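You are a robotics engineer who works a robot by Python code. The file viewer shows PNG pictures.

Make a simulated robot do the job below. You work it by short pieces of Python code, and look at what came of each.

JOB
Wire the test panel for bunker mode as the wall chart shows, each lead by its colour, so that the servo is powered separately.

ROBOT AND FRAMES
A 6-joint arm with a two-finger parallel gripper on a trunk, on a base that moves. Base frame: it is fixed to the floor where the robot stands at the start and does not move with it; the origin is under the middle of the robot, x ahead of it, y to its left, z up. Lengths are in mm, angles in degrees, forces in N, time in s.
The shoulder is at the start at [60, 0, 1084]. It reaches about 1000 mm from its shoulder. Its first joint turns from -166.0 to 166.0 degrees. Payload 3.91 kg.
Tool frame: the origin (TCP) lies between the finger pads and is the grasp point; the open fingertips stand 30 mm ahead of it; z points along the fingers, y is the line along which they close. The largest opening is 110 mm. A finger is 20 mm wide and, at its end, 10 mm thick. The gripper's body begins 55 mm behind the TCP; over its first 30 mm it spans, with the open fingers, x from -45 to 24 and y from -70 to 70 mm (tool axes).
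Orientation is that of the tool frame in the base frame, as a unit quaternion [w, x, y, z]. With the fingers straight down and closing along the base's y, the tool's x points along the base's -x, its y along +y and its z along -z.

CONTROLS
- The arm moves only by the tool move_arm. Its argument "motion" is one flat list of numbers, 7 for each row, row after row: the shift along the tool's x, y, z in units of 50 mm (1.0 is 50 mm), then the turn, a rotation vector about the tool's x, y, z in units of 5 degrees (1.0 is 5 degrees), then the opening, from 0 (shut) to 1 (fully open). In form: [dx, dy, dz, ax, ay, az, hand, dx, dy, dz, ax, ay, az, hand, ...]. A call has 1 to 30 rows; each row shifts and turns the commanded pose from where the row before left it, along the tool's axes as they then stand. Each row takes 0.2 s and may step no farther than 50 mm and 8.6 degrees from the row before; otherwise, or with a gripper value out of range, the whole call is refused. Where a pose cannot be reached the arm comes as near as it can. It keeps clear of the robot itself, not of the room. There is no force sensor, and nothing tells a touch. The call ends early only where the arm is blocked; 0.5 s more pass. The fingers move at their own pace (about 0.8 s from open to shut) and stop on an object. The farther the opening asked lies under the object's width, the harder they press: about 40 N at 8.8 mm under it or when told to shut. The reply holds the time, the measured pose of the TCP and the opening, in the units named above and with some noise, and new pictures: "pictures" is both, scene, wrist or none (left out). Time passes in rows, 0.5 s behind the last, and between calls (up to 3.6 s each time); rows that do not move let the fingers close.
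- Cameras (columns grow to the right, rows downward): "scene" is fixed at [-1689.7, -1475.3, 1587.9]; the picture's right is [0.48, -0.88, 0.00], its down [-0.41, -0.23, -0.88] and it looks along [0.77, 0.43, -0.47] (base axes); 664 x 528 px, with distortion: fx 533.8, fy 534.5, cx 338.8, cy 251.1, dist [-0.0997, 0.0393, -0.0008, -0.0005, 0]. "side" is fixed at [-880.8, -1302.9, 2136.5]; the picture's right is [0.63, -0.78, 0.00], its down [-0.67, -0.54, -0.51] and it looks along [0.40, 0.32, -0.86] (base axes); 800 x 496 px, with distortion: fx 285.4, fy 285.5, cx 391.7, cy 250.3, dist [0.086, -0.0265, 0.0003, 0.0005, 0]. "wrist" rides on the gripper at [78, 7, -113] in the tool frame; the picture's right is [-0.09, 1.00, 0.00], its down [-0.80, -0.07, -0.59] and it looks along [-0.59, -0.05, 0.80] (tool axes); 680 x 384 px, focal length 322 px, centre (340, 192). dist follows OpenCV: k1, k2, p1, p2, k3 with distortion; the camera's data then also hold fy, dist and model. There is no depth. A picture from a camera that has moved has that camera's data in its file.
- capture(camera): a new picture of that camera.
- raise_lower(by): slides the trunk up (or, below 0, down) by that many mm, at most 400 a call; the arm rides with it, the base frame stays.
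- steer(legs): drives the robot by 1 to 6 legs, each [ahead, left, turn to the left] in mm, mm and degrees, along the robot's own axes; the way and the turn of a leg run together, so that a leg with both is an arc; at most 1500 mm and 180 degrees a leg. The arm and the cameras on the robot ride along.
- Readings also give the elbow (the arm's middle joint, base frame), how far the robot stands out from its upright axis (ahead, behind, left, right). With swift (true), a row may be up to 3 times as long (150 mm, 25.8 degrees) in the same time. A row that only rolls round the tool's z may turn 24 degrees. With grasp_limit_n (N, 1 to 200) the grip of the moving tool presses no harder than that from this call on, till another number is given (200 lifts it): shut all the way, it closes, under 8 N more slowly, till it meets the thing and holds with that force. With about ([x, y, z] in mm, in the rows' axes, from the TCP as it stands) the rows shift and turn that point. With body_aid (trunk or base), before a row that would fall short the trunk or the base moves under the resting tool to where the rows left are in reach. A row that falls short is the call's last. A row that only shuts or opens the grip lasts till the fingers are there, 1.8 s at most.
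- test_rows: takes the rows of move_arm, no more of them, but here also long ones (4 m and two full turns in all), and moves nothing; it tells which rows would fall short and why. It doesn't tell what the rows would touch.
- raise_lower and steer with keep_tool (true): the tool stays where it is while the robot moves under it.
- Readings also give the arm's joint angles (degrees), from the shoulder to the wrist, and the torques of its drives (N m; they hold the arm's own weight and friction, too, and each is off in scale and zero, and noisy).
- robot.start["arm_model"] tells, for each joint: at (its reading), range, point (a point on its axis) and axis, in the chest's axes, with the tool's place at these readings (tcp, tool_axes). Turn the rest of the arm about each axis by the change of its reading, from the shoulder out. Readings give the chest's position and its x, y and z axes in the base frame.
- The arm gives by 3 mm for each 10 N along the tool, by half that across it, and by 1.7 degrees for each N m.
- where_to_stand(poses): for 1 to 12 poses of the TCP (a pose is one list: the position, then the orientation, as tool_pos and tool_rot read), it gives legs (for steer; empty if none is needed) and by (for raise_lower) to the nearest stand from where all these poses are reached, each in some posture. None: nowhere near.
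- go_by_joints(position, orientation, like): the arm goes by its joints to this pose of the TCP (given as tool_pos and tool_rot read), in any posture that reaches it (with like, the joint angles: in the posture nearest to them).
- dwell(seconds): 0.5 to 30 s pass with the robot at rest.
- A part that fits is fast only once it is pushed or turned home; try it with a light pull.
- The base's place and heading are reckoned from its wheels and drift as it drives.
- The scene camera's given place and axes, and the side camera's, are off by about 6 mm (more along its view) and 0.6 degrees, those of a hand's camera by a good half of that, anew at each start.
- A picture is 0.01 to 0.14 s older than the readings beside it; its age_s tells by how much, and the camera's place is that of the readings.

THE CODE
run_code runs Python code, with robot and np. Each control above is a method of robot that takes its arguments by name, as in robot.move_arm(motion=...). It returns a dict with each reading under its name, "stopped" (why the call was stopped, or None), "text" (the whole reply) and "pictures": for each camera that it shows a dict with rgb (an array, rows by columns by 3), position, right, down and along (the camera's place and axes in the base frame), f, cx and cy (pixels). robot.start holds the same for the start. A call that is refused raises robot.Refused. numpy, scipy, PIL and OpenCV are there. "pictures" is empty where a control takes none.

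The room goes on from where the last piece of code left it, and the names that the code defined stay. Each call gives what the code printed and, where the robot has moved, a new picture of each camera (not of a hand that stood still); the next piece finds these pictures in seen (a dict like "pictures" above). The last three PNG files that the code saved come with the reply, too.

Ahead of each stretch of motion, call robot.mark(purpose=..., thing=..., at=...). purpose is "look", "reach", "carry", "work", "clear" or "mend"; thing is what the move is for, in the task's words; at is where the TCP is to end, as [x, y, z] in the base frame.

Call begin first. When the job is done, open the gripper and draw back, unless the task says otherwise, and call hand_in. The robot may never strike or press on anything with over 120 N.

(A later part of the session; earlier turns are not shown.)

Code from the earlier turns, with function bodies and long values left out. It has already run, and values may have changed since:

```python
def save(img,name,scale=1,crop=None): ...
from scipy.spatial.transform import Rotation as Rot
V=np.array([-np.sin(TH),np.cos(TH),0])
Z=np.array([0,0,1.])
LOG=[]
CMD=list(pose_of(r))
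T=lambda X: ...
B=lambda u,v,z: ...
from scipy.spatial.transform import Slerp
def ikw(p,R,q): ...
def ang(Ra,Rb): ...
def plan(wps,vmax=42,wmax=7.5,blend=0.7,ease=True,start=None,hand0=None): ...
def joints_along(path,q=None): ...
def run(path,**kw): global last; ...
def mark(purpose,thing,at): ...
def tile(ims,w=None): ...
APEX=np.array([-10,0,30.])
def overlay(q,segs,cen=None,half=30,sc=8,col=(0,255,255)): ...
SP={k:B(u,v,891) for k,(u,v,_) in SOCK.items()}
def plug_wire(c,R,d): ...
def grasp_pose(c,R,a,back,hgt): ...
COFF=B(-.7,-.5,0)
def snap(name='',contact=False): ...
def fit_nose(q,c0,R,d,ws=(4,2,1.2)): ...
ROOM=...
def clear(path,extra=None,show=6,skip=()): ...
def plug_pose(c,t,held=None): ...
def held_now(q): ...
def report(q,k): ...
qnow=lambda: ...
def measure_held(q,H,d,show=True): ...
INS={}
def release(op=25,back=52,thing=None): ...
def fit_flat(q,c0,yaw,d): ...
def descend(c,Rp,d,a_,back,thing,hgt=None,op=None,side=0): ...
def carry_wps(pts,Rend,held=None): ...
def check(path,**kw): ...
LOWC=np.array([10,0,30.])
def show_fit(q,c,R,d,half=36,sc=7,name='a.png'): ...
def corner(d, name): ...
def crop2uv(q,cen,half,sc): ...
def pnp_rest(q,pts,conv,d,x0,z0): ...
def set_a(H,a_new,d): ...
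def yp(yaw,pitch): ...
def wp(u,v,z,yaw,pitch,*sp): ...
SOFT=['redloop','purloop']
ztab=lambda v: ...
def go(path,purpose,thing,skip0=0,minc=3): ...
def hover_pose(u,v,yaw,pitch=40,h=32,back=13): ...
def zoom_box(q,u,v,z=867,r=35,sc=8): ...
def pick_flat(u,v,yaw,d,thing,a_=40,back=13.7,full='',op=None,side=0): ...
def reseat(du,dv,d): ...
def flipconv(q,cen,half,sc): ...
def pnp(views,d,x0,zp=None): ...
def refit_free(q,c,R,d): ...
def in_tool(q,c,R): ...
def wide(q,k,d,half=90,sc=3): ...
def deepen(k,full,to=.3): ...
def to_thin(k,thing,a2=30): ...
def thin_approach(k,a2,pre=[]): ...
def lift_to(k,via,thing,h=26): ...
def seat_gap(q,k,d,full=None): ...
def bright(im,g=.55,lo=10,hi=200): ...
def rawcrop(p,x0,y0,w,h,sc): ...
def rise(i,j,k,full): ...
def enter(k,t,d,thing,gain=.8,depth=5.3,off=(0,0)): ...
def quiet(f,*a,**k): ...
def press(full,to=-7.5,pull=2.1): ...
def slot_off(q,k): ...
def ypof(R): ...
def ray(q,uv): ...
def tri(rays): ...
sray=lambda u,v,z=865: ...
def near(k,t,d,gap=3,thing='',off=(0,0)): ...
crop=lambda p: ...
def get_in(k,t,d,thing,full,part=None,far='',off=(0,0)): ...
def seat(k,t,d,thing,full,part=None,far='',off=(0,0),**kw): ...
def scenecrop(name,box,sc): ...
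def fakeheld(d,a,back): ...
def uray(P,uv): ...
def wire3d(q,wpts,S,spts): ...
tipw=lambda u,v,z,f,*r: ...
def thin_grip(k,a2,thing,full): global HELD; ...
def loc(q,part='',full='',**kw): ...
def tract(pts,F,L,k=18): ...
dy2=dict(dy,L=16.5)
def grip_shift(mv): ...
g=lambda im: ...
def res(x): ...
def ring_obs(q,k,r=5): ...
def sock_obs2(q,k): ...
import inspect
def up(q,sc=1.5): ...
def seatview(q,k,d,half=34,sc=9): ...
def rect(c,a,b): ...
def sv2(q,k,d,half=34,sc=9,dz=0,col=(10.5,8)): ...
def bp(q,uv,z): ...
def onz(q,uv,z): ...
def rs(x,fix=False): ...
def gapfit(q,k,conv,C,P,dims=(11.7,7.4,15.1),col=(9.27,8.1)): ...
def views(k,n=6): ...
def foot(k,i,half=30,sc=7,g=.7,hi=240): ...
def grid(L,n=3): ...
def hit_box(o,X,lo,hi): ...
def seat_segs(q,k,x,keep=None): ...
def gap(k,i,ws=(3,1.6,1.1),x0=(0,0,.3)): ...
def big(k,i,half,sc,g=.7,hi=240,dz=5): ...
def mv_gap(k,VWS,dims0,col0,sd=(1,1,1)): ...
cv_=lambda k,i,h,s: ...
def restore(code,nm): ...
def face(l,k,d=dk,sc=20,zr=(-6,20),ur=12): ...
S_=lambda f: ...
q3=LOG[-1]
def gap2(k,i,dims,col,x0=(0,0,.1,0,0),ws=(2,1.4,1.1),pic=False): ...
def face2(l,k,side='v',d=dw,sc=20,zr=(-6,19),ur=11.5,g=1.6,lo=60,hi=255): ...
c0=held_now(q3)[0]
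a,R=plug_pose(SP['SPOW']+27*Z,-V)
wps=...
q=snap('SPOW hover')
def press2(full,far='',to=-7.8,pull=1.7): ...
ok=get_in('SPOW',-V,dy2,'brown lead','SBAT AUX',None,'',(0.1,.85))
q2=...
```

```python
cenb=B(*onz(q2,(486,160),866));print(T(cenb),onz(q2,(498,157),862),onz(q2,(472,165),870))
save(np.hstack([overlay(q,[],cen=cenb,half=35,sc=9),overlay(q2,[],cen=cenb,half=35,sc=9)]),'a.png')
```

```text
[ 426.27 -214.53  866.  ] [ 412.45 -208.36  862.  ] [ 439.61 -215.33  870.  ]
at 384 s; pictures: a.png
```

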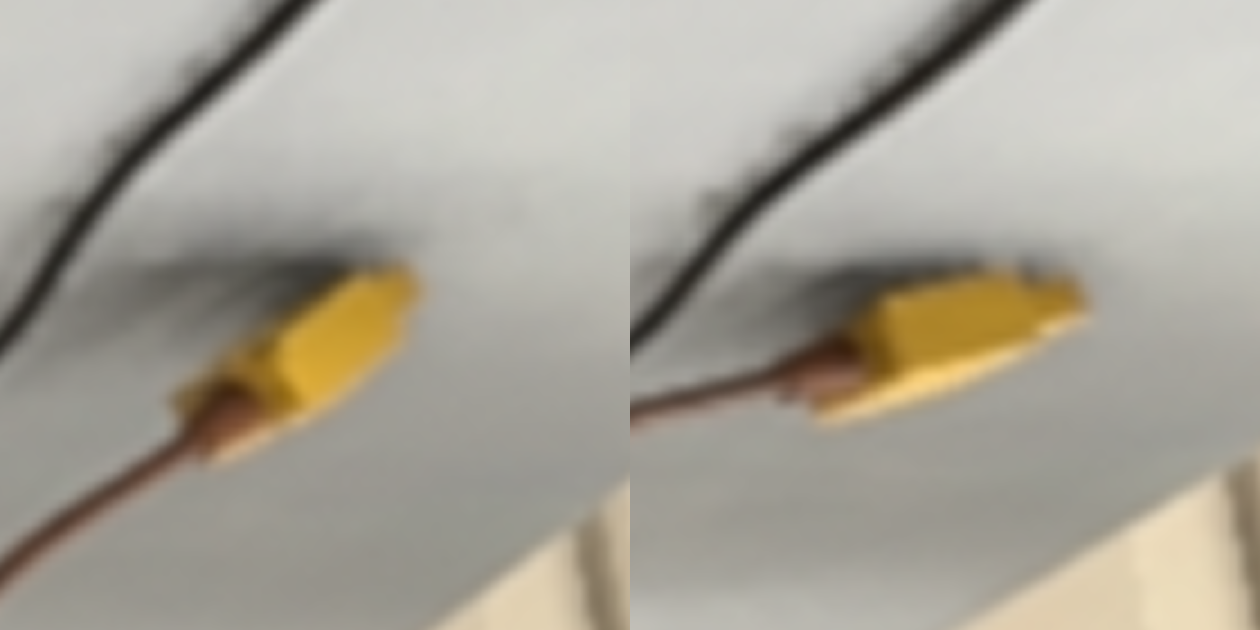

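```python
a0=INS['pc']+INS['home']*Z;Rr=INS['Rc'];w1=a0-46*Rr[:,2]
ph,Rh=hover_pose(421,-211,152,58,36);sl=Slerp([0,1],Rot.from_matrix([Rr,Rh]));S_=lambda f:sl(f).as_matrix();print(T(ph),ang(Rr,Rh))
wps=[(w1,Rr,None,.8),(B(485,-385,972),S_(.2),None),(B(436,-295,965),S_(.7),None),(ph,Rh,None,.7)]
path=plan(wps,vmax=35,wmax=8,start=(a0,Rr),hand0=26/110);check(path,skip=SOFT);print(clear(path,skip=[k for k in ROOM if k not in SOFT]))
print(joints_along(path))
```

```text
[ 439.73 -220.09  925.94] 130.48962978628555
22 rows; nan 0 end q [ 1. 45. 97. 15. 68. 18.] margin [134.  65.  51. 128.  37.  38.] forearm: wall 119, above 1015 38
  clear [(11.7, 'finger', 'servo', 0), (32.7, 'finger', 'board', 0), (33.0, 'finger', 'svbody', 0), (34.6, 'finger', 'reg', 0)]
[(-3.9, 'back', 'grnloop', 21), (9.1, 'body', 'grnloop', 21), (21.8, 'back', 'bluloop', 21), (22.3, 'wrist', 'grnloop', 21), (22.8, 'body', 'bluloop', 21), (39.8, 'body', 'pinloop', 0)]
[[  27.47   53.2    74.84   35.86   76.09 -133.9 ]
 [  28.65   51.82   74.09   34.83   78.09 -132.41]
 [  29.4    49.48   76.18   33.44   77.39 -128.11]
 [  29.64   46.62   80.35   31.72   74.59 -121.66]
 [  29.66   43.83   84.48   29.81   71.79 -114.55]
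 [  28.95   41.57   87.9    27.92   69.13 -106.61]
 [  27.22   39.96   90.56   26.1    66.55  -97.49]
 [  25.16   38.73   92.77   24.21   64.38  -88.01]
 [  22.98   37.7    94.73   22.2    62.69  -78.25]
 [  20.74   36.88   96.46   20.15   61.51  -68.29]
 [  18.48   36.28   97.93   18.16   60.85  -58.26]
 [  16.2    35.89   99.17   16.28   60.71  -48.06]
 [  14.02   35.73  100.14   14.71   61.05  -38.23]
 [  11.97   35.91  100.75   13.58   61.68  -29.14]
 [  10.07   36.65  100.86   13.01   62.23  -21.53]
 [   8.25   37.75  100.62   12.8    62.76  -14.73]
 [   6.59   38.93  100.23   12.81   63.43   -8.32]
 [   5.04   40.18   99.71   13.02   64.25   -2.11]
 [   3.6    41.48   99.08   13.42   65.18    3.92]
 [   2.24   42.86   98.34   14.01   66.22    9.88]
 [   1.14   44.1    97.61   14.68   67.18   14.94]
 [   0.55   44.81   97.18   15.12   67.74   17.77]]
at 384 s; pictures: none, as the robot has not moved
```

```python
w1,Rr=release(26,46)
path=plan(wps,vmax=35,wmax=8.4)
run(path[:2]);mark('reach','brown lead',ph);run(path[2:])
q=snap('brown L hover');save(up(q,2),'a.png')
```

```text
t 384.9 at [ 555.53 -365.19  920.7 ] err [-1.7  -3.79 -2.03] deg 0.15 open 26.3 stopped None q [  27.    53.9   75.9   36.3   74.3 -134.7] chestz 1085.1
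t 385.8 at [ 550.13 -386.57  949.5 ] err [-3.85 -3.41 -0.16] deg 0.31 open 26.3 stopped None q [  29.1   51.7   74.4   34.8   77.9 -133. ] chestz 1085.1
t 390.0 at [ 438.35 -220.79  924.8 ] err [-1.38 -0.71 -1.14] deg 0.41 open 26.3 stopped None q [ 0.8 44.7 97.6 15.  67.1 17.3] chestz 1084.9
at 390 s; pictures: scene, wrist, side, a.png
```

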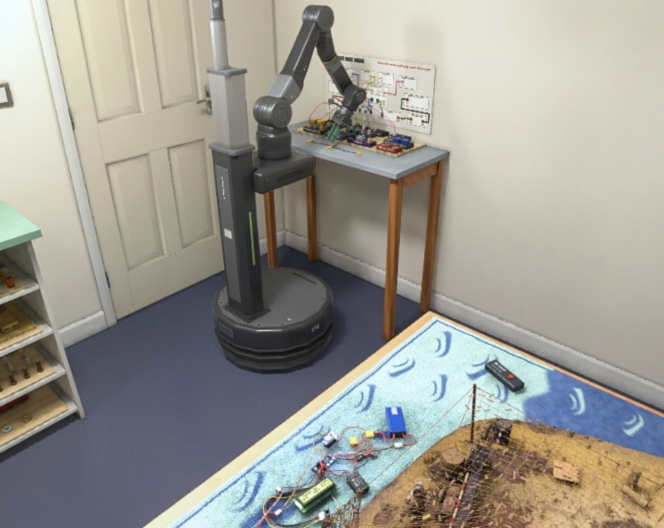

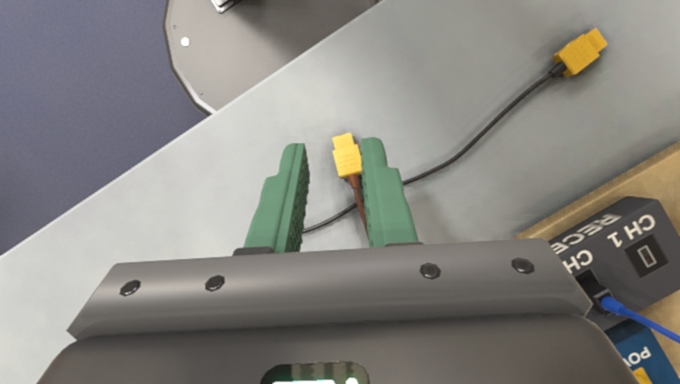

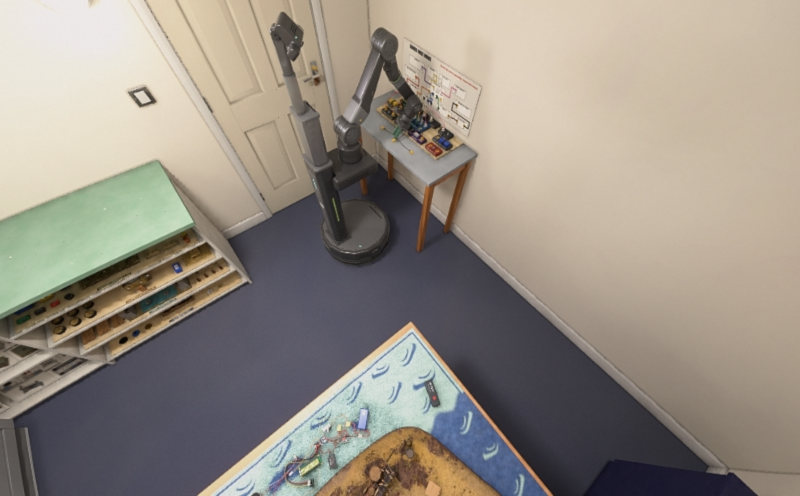

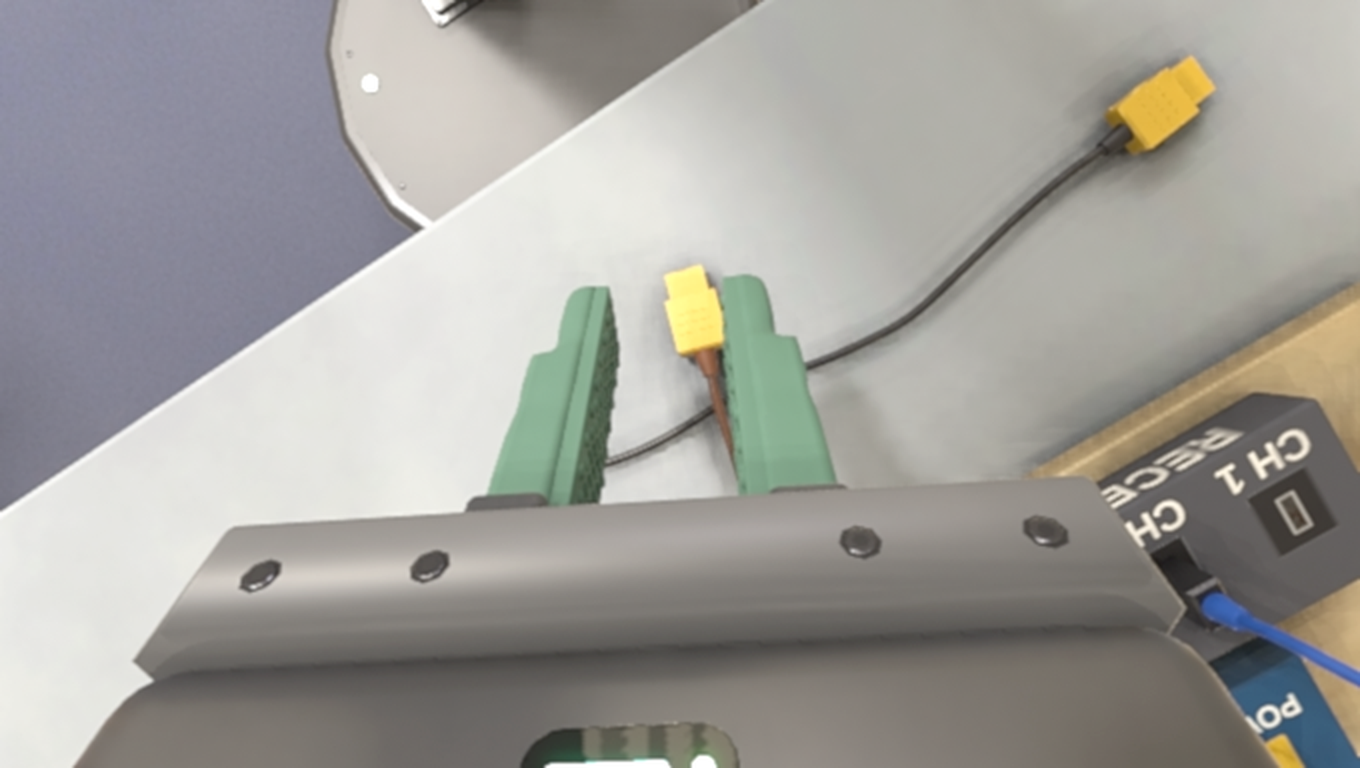

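```python
loc(q,full='CH1')
cen=B(*onz(q,(347,157),867));print(T(cen))
save(overlay(dict(q,rgb=np.asarray(bright(q['rgb'],1.5,30,255))),[],cen=cen,half=30,sc=16),'a.png')
save(np.asarray(q['rgb'][127:187,317:377,2].repeat(16,0).repeat(16,1))[...,None].repeat(3,2),'b.png')
```

```text
loc res {'CH1': [-0.0, -0.0]} shift [-0.32 -0.33 -0.46]
[ 426.75 -208.32  867.  ]
at 390 s; pictures: a.png, b.png
```

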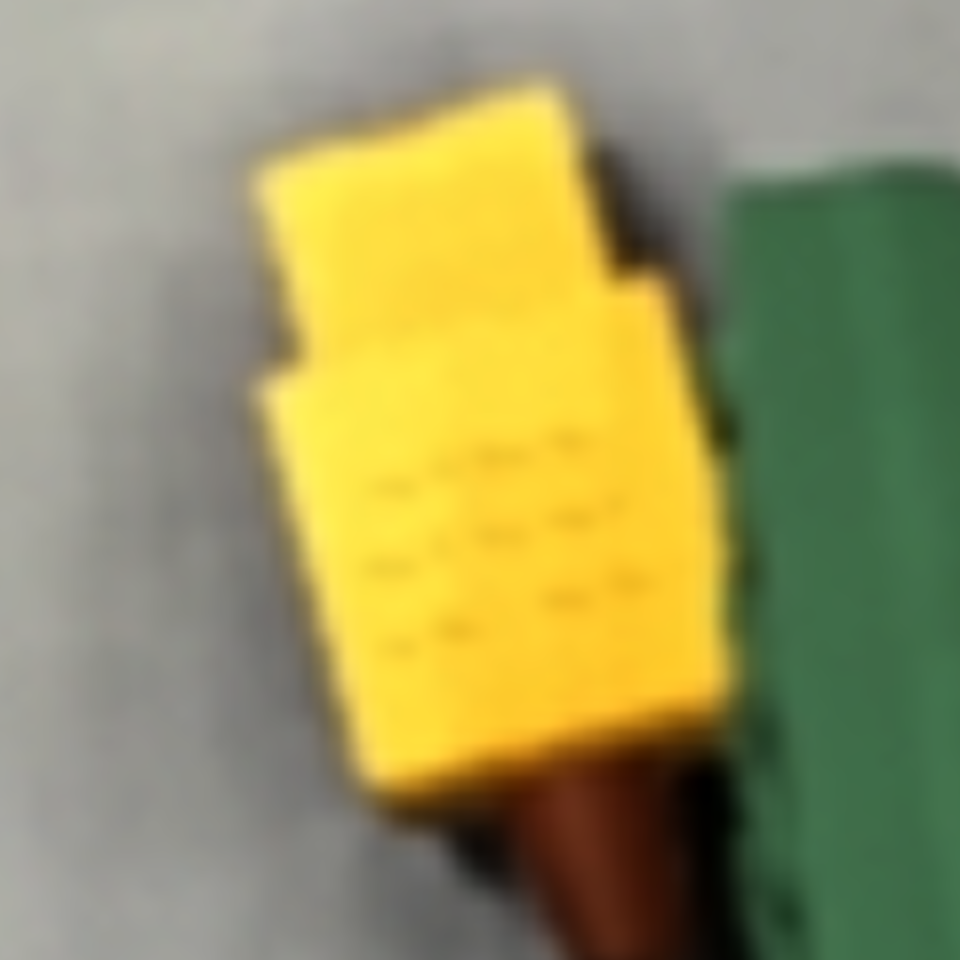

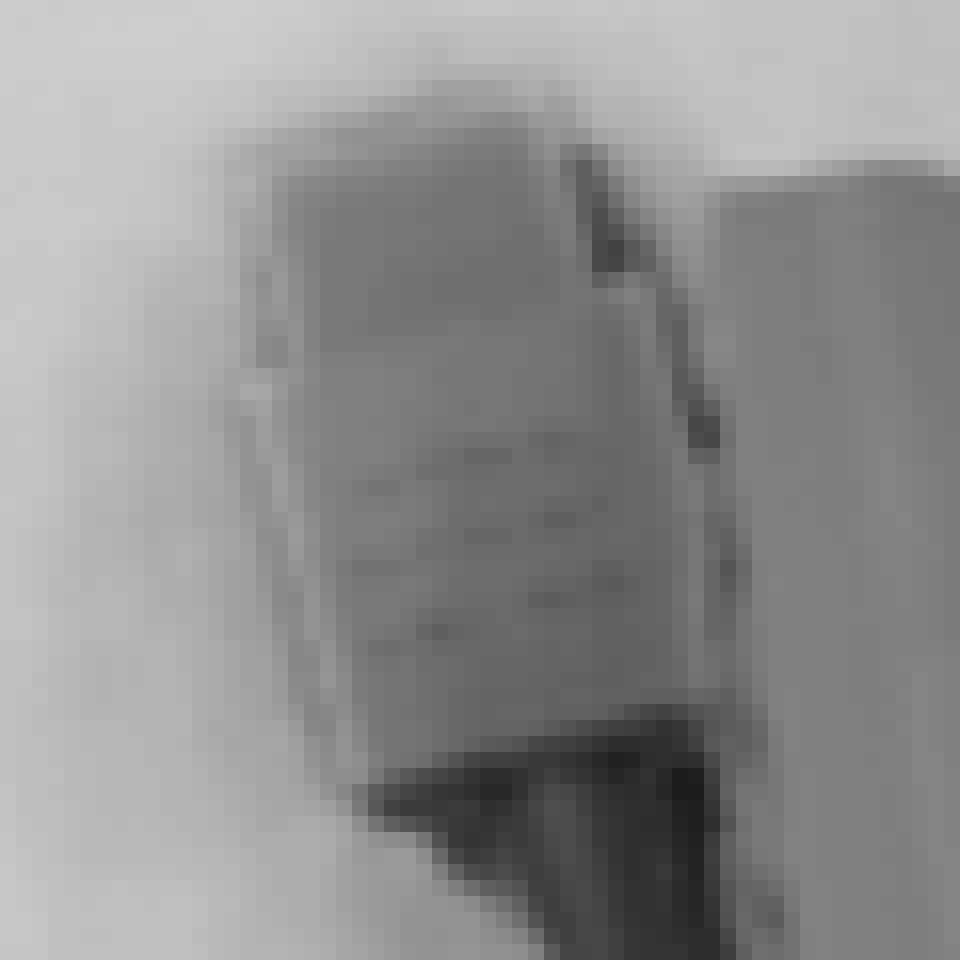

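```python
conv=crop2uv(q,cen,30,16)
pts=dict(nflt=(250,165),nfrt=(558,78),bflt=(250,378),bfrt=(662,268),brlt=(358,795),brlb=(378,830))
c,Rp,x=pnp([(q,pts,conv)],dy2,[423,-206,865,160,10,0],(ztab(-206)+.1,.5))
save(np.hstack([overlay(q,plug_wire(c,Rp,dy2),cen=cen,half=30,sc=11),overlay(q2,plug_wire(c,Rp,dy2),cen=cen,half=30,sc=11)]),'a.png')
pg,Rg=grasp_pose(c,Rp,41,14.8,-3.4);print(T(pg),T(pg+Rg@APEX),clear([(pg,Rg,24/110)],show=4),ikw(pg,Rg,qnow()))
```

```text
[ 421.49 -206.88  863.53  162.92   12.95    0.14] res 0.2 sd [0.17 0.16 0.66 0.73 2.37 2.62] low 859.4
[ 445.16 -214.1   893.67] [ 436.   -211.35  863.53] [(-16.9, 'back', 'grnloop', 0), (-13.6, 'wrist', 'grnloop', 0), (-1.3, 'back', 'bluloop', 0), (2.9, 'body', 'bluloop', 0)] (array([-2.32, 51.58, 93.64, 11.77, 69.7 , 11.69]), True)
at 390 s; pictures: a.png
```

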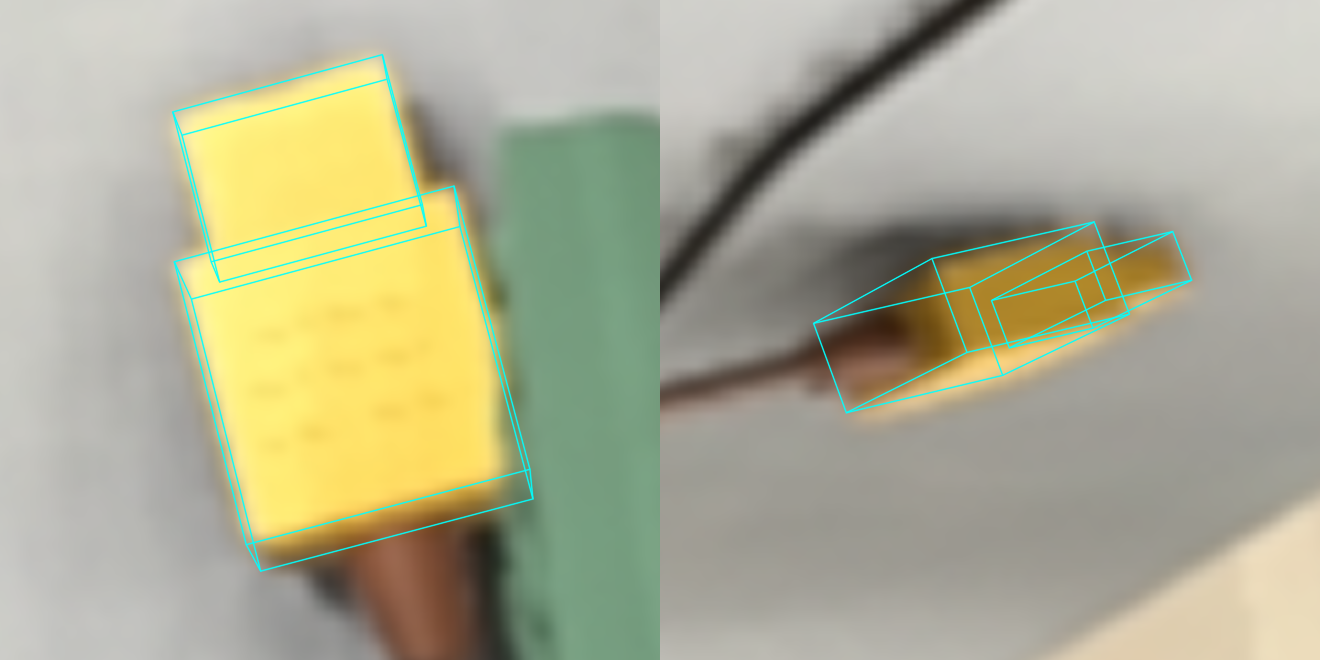

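```python
qd=descend(c,Rp,dy2,43,15.3,'brown lead',hgt=-3.8)
save(up(qd,2),'b.png')
c2=fit_nose(qd,c,Rp,dy2,(3,1.5,1));H0=in_tool(qd,c2,Rp)
save(tile([overlay(qd,[],cen=c2-4*Rp[:,0],half=36,sc=9),overlay(qd,plug_wire(c2,Rp,dy2),cen=c2-4*Rp[:,0],half=36,sc=9)]),'a.png')
```

```text
clear [(-14.8, 'back', 'grnloop', 0), (-10.2, 'wrist', 'grnloop', 0), (-1.7, 'back', 'bluloop', 0)]
t 392.1 at [ 445.51 -217.59  893.3 ] err [-0.34 -4.47 -0.97] deg 0.25 open 24.3 stopped None q [-2.4 50.7 94.9 11.1 67.4 11.7] chestz 1084.9
nose [-1.05 -0.25 12.24] e 0.13 rear [0.27]
in tool [ 3.28  1.89 38.24] skew [-0.07  0.   -0.21] clear 1.5 apex [ 436.93 -213.31  863.15]
at 392 s; pictures: scene, wrist, side, b.png, a.png
```

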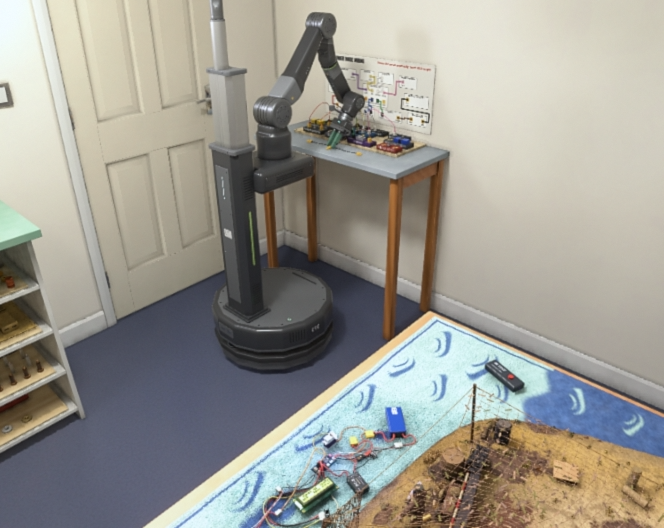

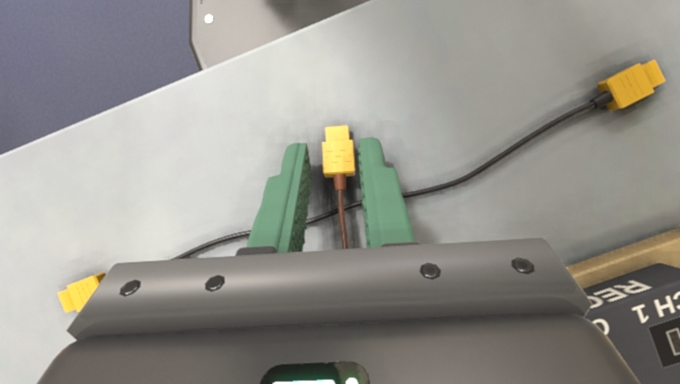

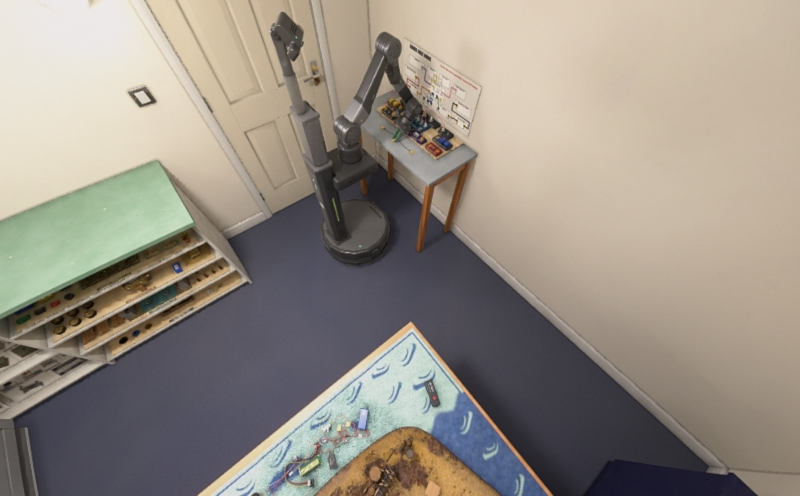

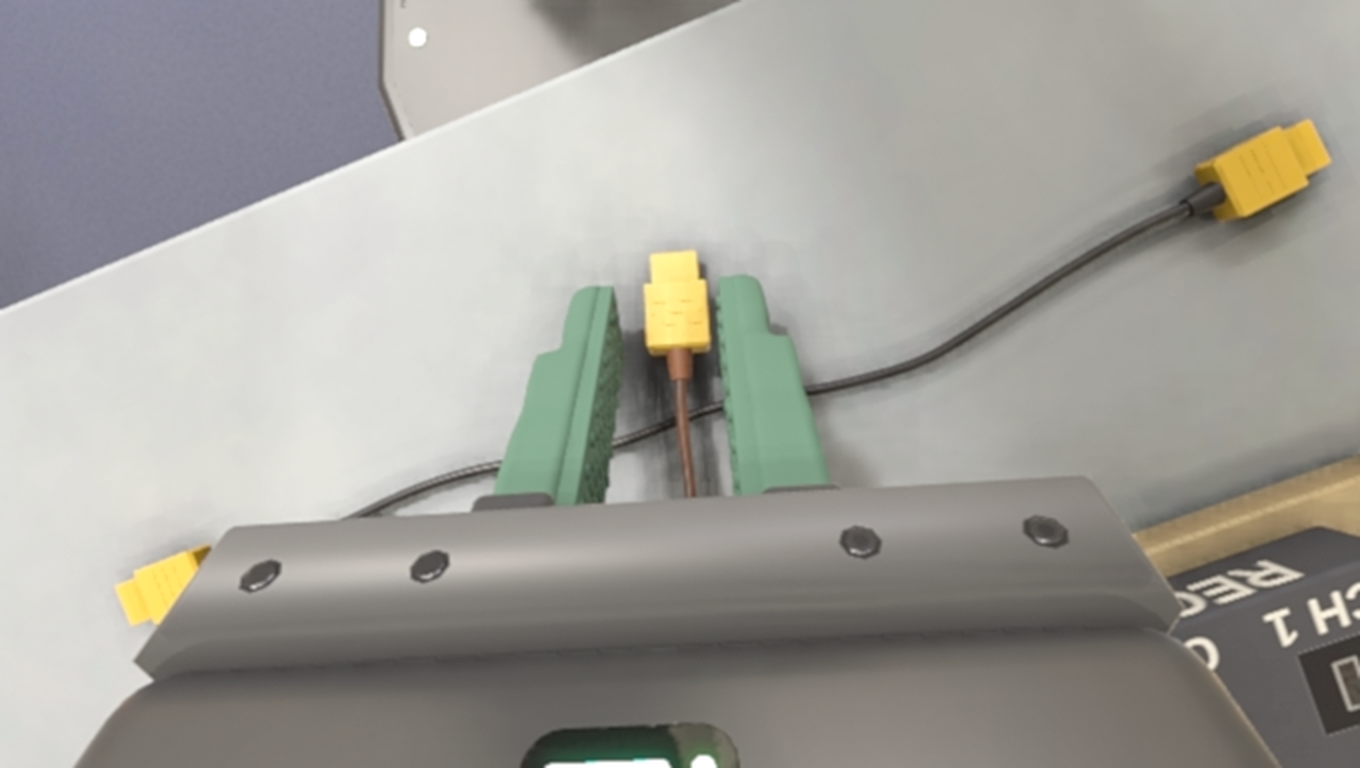

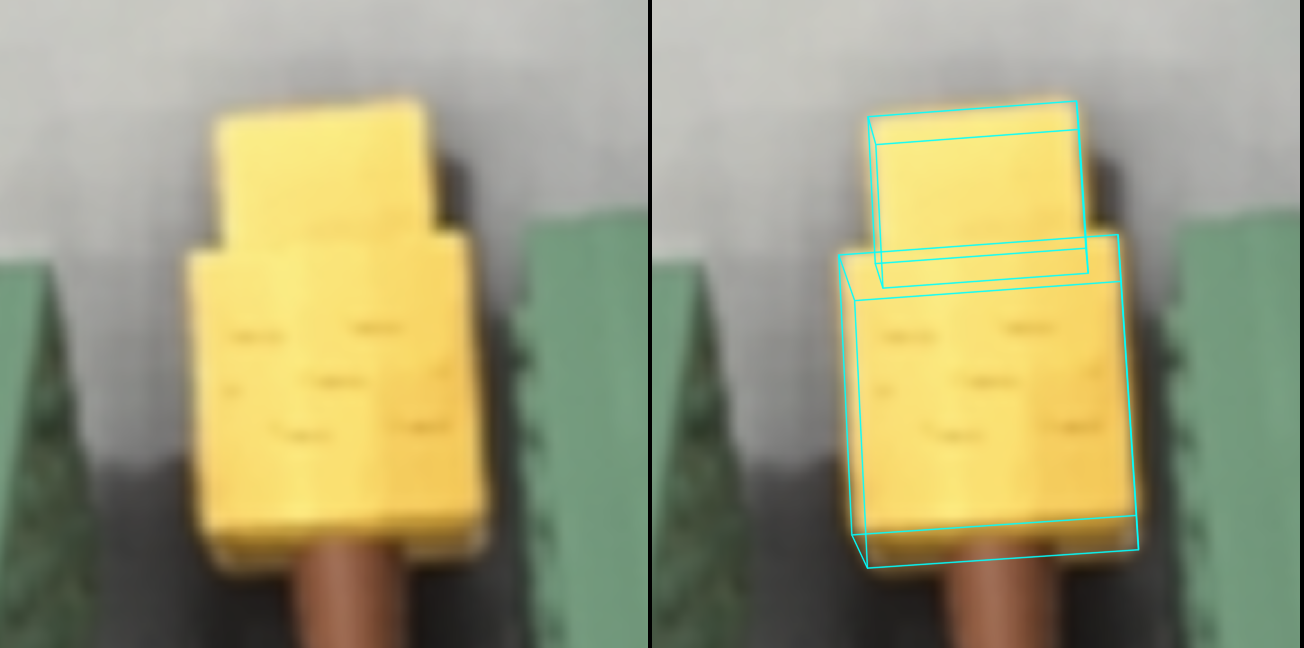

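```python
mv=1.8*qd['hR'][:,1];grip_shift(mv)
q3=snap('brown L shut');HELD=measure_held(q3,(np.array([H0[0][0],0,H0[0][2]]),H0[1]),dy2)
```

```text
t 392.9 at [ 445.03 -214.62  892.6 ] err [-1.35 -3.22 -1.66] deg 0.38 open 14.6 stopped None q [-2.5 50.7 95.  11.5 67.1 11.4] chestz 1084.9
nose [-0.16  0.08 12.21] e 0.13 rear [0.16]
held [ 3.17 -0.08 38.13] a=42.9 finger clearance 1.3
at 393 s; pictures: scene, wrist, side, a.png
```

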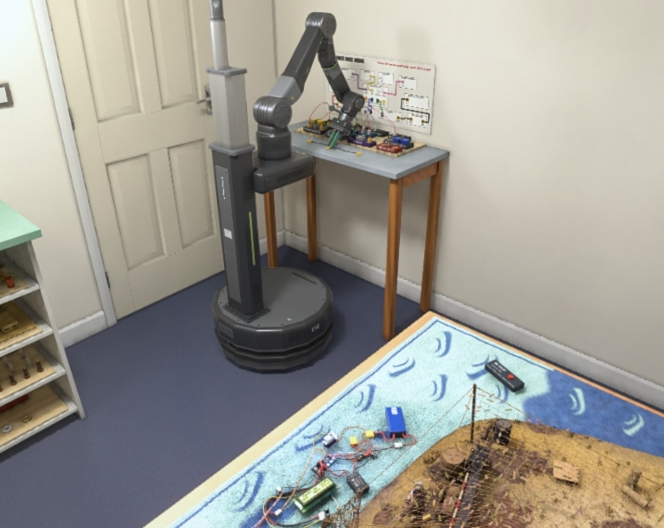

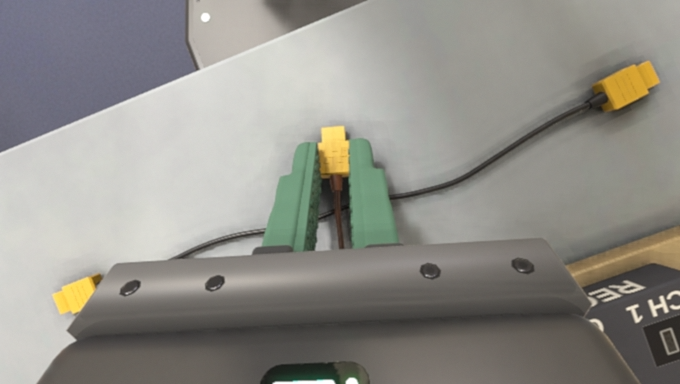

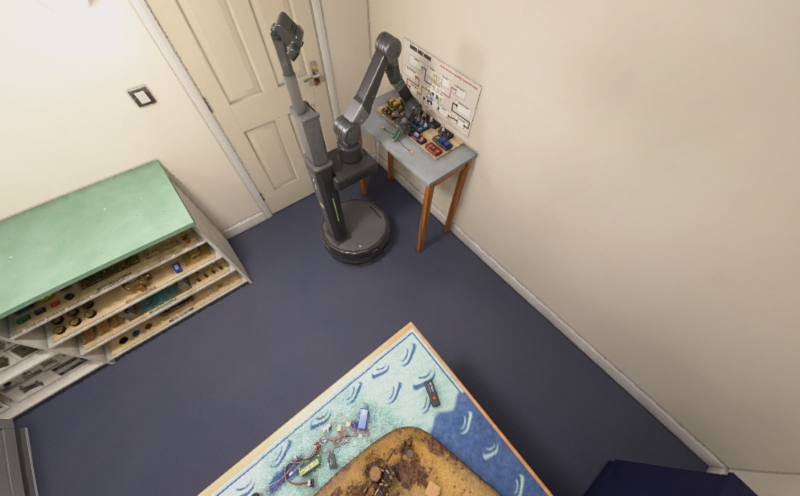

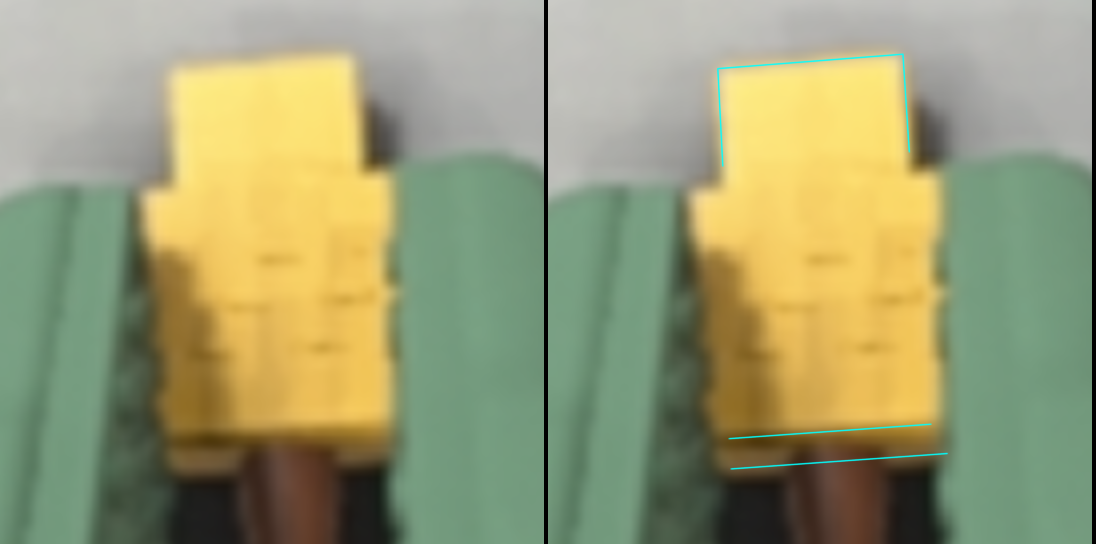

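```python
c0=held_now(q3)[0];a,R=plug_pose(SP['ROUT']+27*Z,-V)
wps=carry_wps([(c0+B(3,-5,24),0,.7),(B(440,-290,925),.35),(B(480,-395,945),.78),(B(548,-424,940),1,.8)],R)+[(a-COFF,R,None,.5)]
go(plan(wps,vmax=35,wmax=8.4),'carry','brown lead',1)
q=snap('ROUT hover');save(up(q,2),'a.png')
```

```text
19 rows; nan 0 end q [  34.   57.   65.   35.   87. -135.] margin [129.  61.  53. 129.  28.  37.] forearm: wall 112, above 1015 29
  clear [(24.8, 'finger', 'sink', 18), (27.8, 'finger', 'table', 0), (28.0, 'finger', 'reg', 18)]
  soft [(-6.0, 'back', 'grnloop', 0), (4.5, 'back', 'bluloop', 0), (6.3, 'body', 'bluloop', 0)]
t 397.9 at [ 561.94 -440.4   948.7 ] err [-1.24 -1.85 -0.04] deg 0.04 open 14.6 stopped None q [  33.9   56.9   64.7   34.4   86.6 -135.1] chestz 1084.2
at 398 s; pictures: scene, wrist, side, a.png
```

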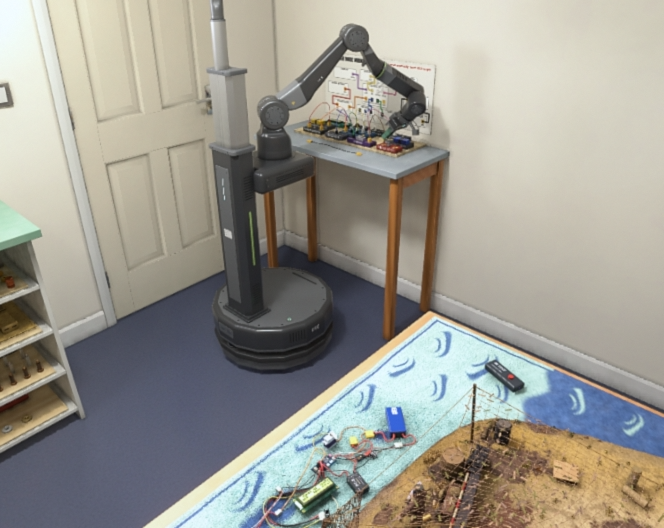

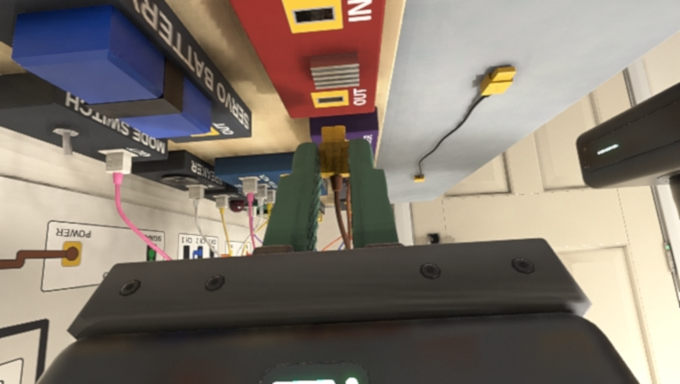

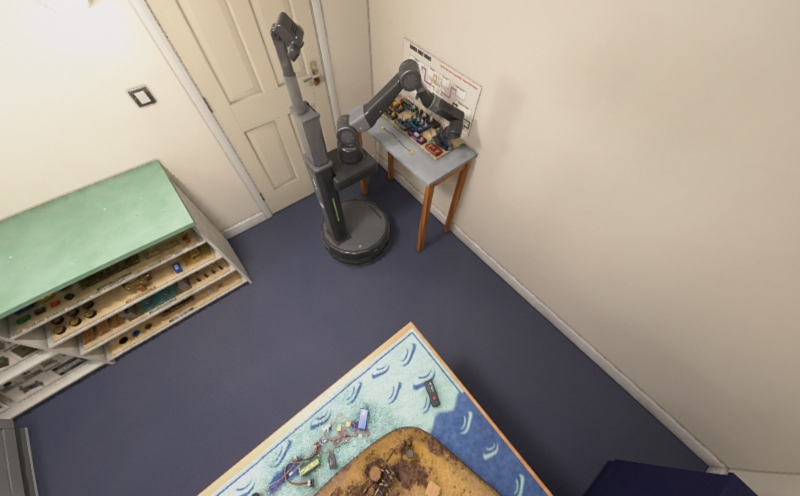

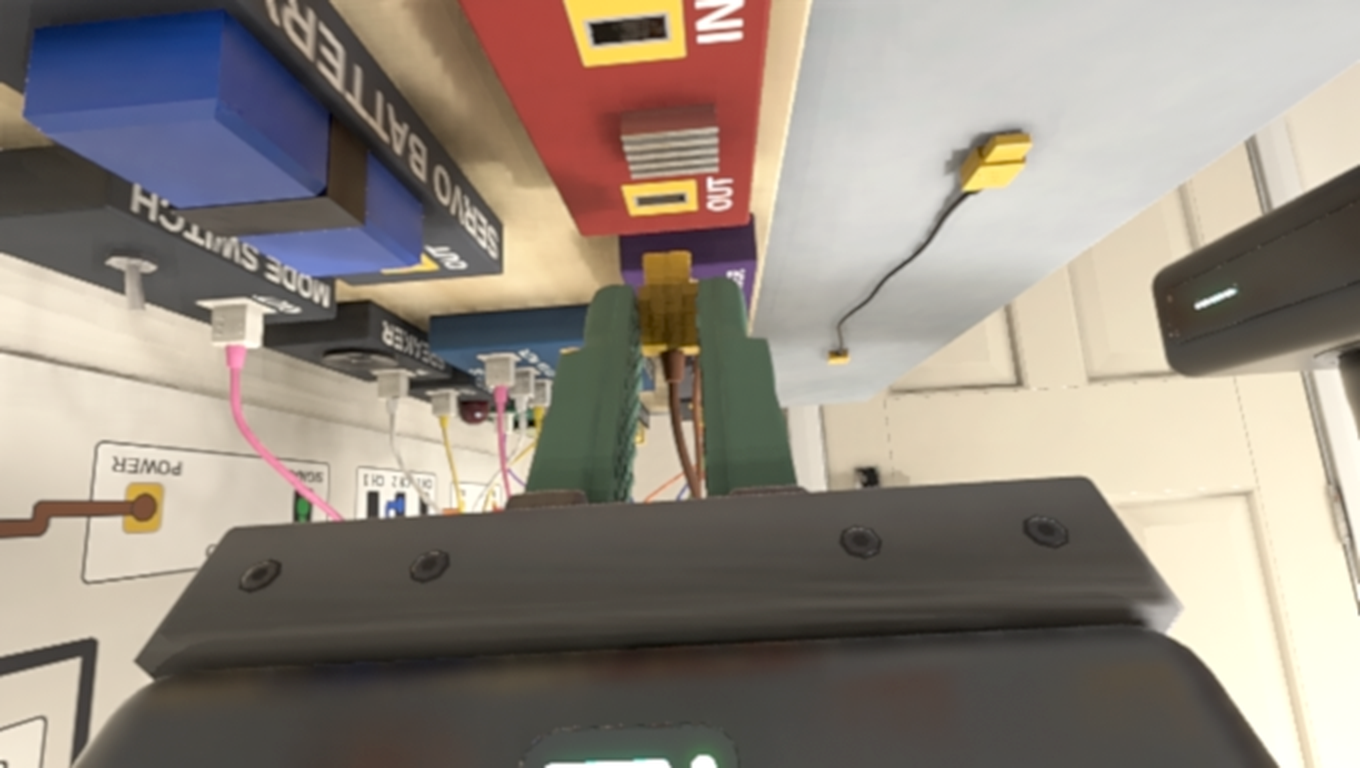

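```python
loc(q,full='ROUT RIN MSW/p');report(q,'ROUT')
ok=get_in('ROUT',-V,dy2,'brown lead','RIN MSW/p','','',(0.0,.6))
if ok: q1,q2=press2('RIN MSW/p')
```

```text
loc res {'ROUT': [-0.5, -0.0], 'RIN': [0.1, -0.1], 'MSW': [0.1, 0.1]} shift [-0.81  0.48 -0.97]
plug-sock [-0.74 -0.38 25.81] cmd-hand [1.43 0.93 1.23] tilt [ 0.08 -0.07  0.1 ] torq [-0.86, -28.09, 0.64, -5.2, -0.55, 0.4, -0.01]
t 398.6 at [ 562.52 -439.34  933.7 ] err [-1.15 -1.67 -0.23] deg 0.28 open 14.6 stopped None q [  33.8   58.4   64.8   34.5   85.4 -136. ] chestz 1084.2
loc res {'RIN': [-0.0, -0.1], 'MSW': [0.1, 0.1]} shift [-0.93 -0.37 -0.67]
plug-sock [-0.83 -0.41 10.94] cmd-hand [1.94 1.85 1.31] tilt [ 0.21 -0.1   0.3 ] torq [-0.77, -28.14, 1.02, -4.77, -0.64, 0.26, -0.04]
t 400.0 at [ 562.9  -438.33  926.8 ] err [-1.43 -1.47  0.53] deg 0.49 open 14.6 stopped None q [  33.7   59.1   64.5   34.7   85.1 -136.1] chestz 1085.9
   plug-sock [0.94 1.24 4.73] cmd 3.7 torq [ -2.42 -24.44  -3.95  -0.68  -0.53  -0.09]
loc res {'RIN': [-0.0, -0.0], 'MSW': [0.1, 0.1]} shift [-0.96  0.42  0.17]
plug-sock [0.36 1.64 5.1 ] cmd-hand [ 1.39  0.77 -0.39] tilt [ 0.5  -0.08  0.32] torq [-2.42, -24.44, 0.9, -3.95, -0.68, -0.53, -0.09]
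t 400.9 at [ 562.69 -438.78  920.  ] err [-1.63 -1.92  5.23] deg 1.09 open 14.6 stopped None q [  33.9   60.1   64.1   35.2   85.3 -136.8] chestz 1085.2
loc res {'RIN': [-0.0, -0.0], 'MSW': [0.1, 0.0]} shift [0.37 1.19 0.41]
plug-sock [ 0.09  1.29 -0.46] cmd-hand [ 1.7   1.42 -6.09] tilt [ 1.08 -0.26  0.47] torq [0.15, -17.64, 0.53, -2.57, -2.16, -2.62, -0.03]
fingertip over the module 0.65
t 401.9 at [ 562.87 -438.23  920.5 ] err [-1.45 -1.37 -3.35] deg 0.25 open 14.6 stopped None q [  33.6   59.3   64.9   34.5   84.3 -136.5] chestz 1084.4
loc res {'RIN': [-0.0, -0.0], 'MSW': [0.1, 0.1]} shift [-0.44  0.82  0.33]
plug-sock [ 0.27  1.77 -0.76] cmd-hand [1.5  0.43 2.89] tilt [ 0.12 -0.15  0.36] torq [-1.23, -29.99, 0.7, -6.06, -0.38, 0.35, -0.04]
moved by [ 0.19  0.48 -0.3 ] hm -0.4
at 402 s; pictures: scene, wrist, side, a.png
```

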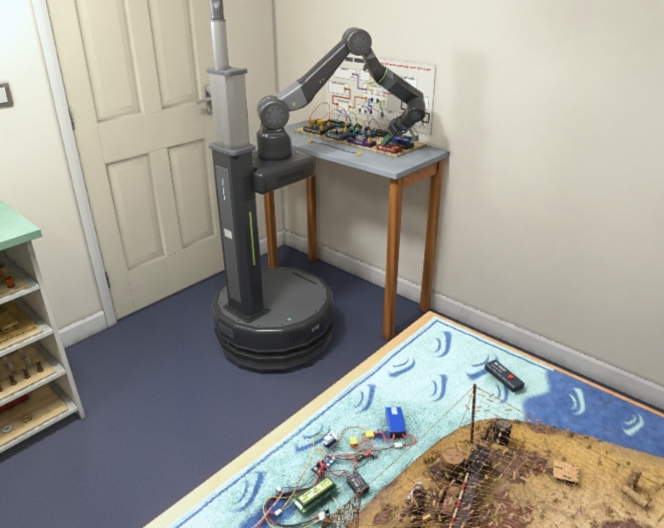

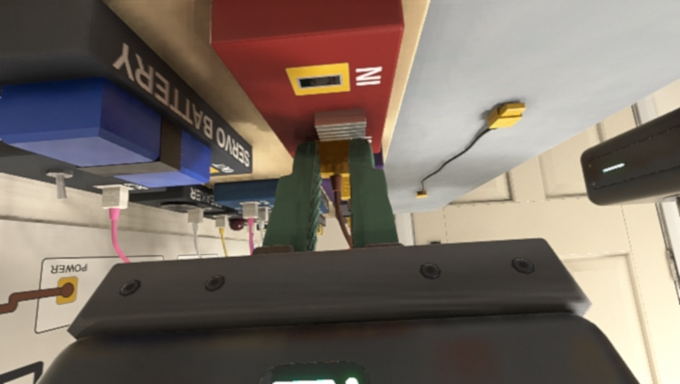

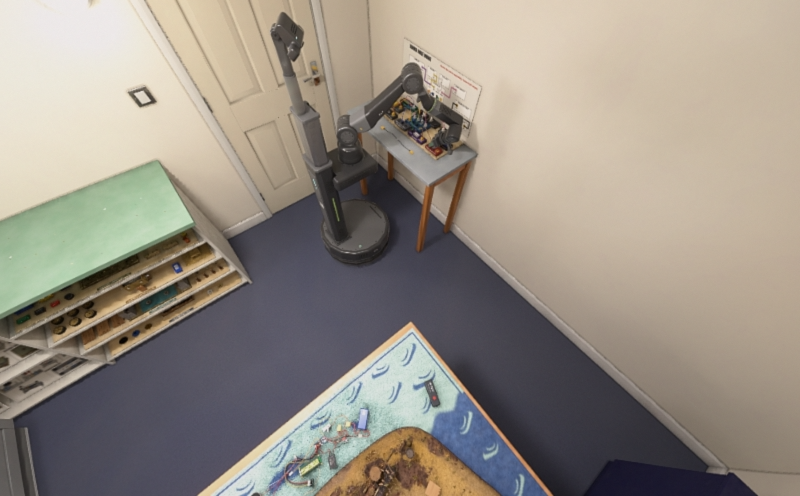

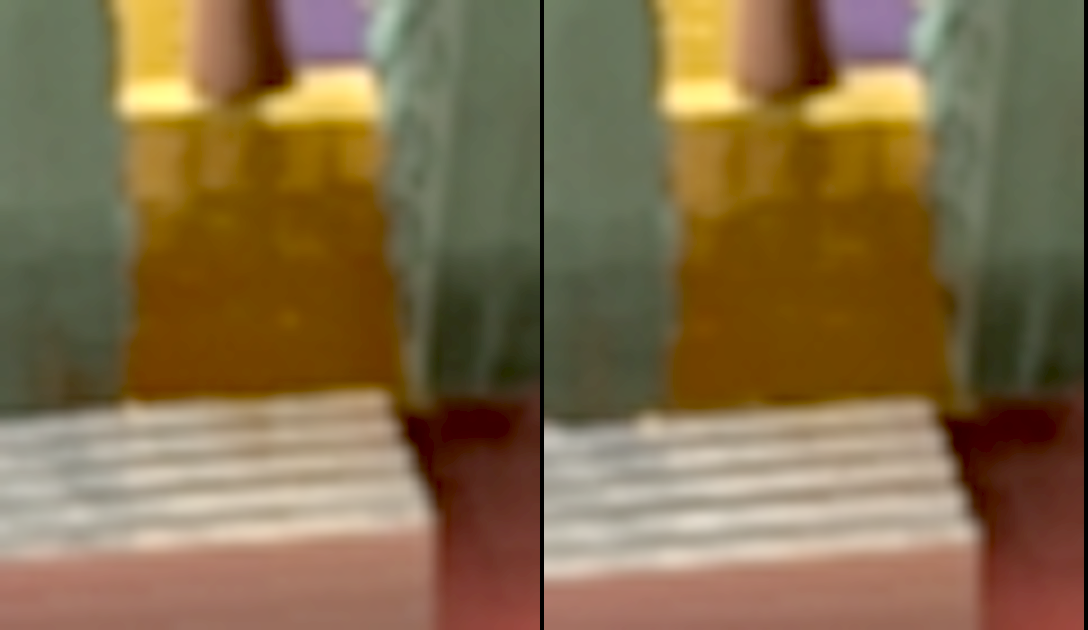

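```python
ROOM['brnloop']=(550,570,-420,-335,800,1005);SOFT.append('brnloop')
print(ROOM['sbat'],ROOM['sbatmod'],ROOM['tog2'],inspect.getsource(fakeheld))
for a_ in (34,36,38,40):
    Hf=fakeheld(dy2,a_,20*np.sin(np.radians(a_))+1.8);p_,R_=plug_pose(SP['SBAT'],-V,Hf)
    print(a_,clear([(p_,R_,14/110)],show=5),ikw(p_,R_,qnow()))
ck,Rk=fit_flat(LOG[173],B(449,-371.4,ztab(-371)+4.1),-90,dy2)
a0=INS['pc']+INS['home']*Z;Rr=INS['Rc'];w1=a0-46*Rr[:,2]
ph,Rh=hover_pose(449,-372,-90,37,32);sl=Slerp([0,1],Rot.from_matrix([Rr,Rh]));S_=lambda f:sl(f).as_matrix();print(T(ph),ang(Rr,Rh))
wps=[(w1,Rr,None,.8),(B(495,-462,962),S_(.2),None),(B(456,-400,948),S_(.65),None),(ph,Rh,None,.7)]
path=plan(wps,vmax=35,wmax=8.4,start=(a0,Rr),hand0=26/110);check(path,skip=SOFT);print(clear(path[2:],skip=[k for k in ROOM if k not in SOFT]))
```

```text
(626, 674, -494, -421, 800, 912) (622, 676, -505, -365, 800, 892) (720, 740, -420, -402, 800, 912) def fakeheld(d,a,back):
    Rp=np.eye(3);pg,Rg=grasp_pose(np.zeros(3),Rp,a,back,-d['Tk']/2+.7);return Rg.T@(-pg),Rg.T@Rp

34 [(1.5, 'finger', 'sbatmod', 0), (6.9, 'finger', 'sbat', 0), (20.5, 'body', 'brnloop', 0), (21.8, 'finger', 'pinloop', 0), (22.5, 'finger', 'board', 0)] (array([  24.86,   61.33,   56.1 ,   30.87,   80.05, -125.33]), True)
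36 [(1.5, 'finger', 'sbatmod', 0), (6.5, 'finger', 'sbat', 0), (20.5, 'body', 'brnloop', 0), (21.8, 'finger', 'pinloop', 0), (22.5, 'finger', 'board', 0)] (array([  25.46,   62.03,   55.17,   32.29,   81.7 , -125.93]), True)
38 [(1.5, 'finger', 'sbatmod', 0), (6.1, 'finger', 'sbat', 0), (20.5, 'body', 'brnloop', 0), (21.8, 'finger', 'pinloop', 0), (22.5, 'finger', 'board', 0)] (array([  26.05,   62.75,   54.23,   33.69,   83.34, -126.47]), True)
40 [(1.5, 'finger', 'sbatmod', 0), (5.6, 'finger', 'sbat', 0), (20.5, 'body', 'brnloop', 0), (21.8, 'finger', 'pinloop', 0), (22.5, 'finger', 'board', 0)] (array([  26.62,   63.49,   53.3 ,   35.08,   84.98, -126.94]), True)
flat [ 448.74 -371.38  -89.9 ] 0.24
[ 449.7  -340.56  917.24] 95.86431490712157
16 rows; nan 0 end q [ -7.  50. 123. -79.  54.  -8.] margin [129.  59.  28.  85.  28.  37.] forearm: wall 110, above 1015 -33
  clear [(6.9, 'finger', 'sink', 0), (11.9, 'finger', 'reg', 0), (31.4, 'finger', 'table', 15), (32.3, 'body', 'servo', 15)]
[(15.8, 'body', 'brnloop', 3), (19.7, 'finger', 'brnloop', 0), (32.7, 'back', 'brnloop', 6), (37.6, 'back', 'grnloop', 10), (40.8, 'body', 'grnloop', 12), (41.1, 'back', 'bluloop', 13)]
at 402 s; pictures: none, as the robot has not moved
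```

```python
w1,Rr=release(26,46)
path=plan(wps,vmax=35,wmax=8.4)
run(path[:2]);mark('reach','black lead',ph);run(path[2:])
q=snap('black R hover');loc(q,full='RIN');c,Rp=fit_flat(q,ck,-90,dy2)
save(up(q,2),'a.png');save(np.hstack([overlay(q,plug_wire(c,Rp,dy2),cen=c-4*Rp[:,0],half=30,sc=7),gap('ROUT',q),gap('SPOW',q)]),'b.png')
```

```text
t 402.8 at [ 563.08 -438.69  920.  ] err [-1.24 -1.83 -2.15] deg 0.19 open 26.4 stopped None q [  33.6   59.4   64.8   34.5   84.2 -136.5] chestz 1084.6
t 403.7 at [ 559.17 -461.58  946.8 ] err [-0.34 -1.06 -1.72] deg 0.39 open 26.4 stopped None q [  35.4   57.5   63.    32.9   87.2 -135.8] chestz 1084.6
t 407.6 at [ 448.07 -343.28  916.3 ] err [-1.63 -2.72 -0.94] deg 0.27 open 26.4 stopped None q [ -5.5  50.6 124.2 -81.2  53.6  -6.3] chestz 1085.2
loc res {'RIN': [0.0, 0.0]} shift [-0.36  0.01 -0.29]
flat [ 449.39 -371.27  -90.06] 0.28
ROUT  gap -0.25 [ 0.47 -0.1  -0.25] e 0.30
SPOW  gap -0.66 [ 0.51 -0.04 -0.66] e 0.26
at 408 s; pictures: scene, wrist, side, a.png, b.png
```

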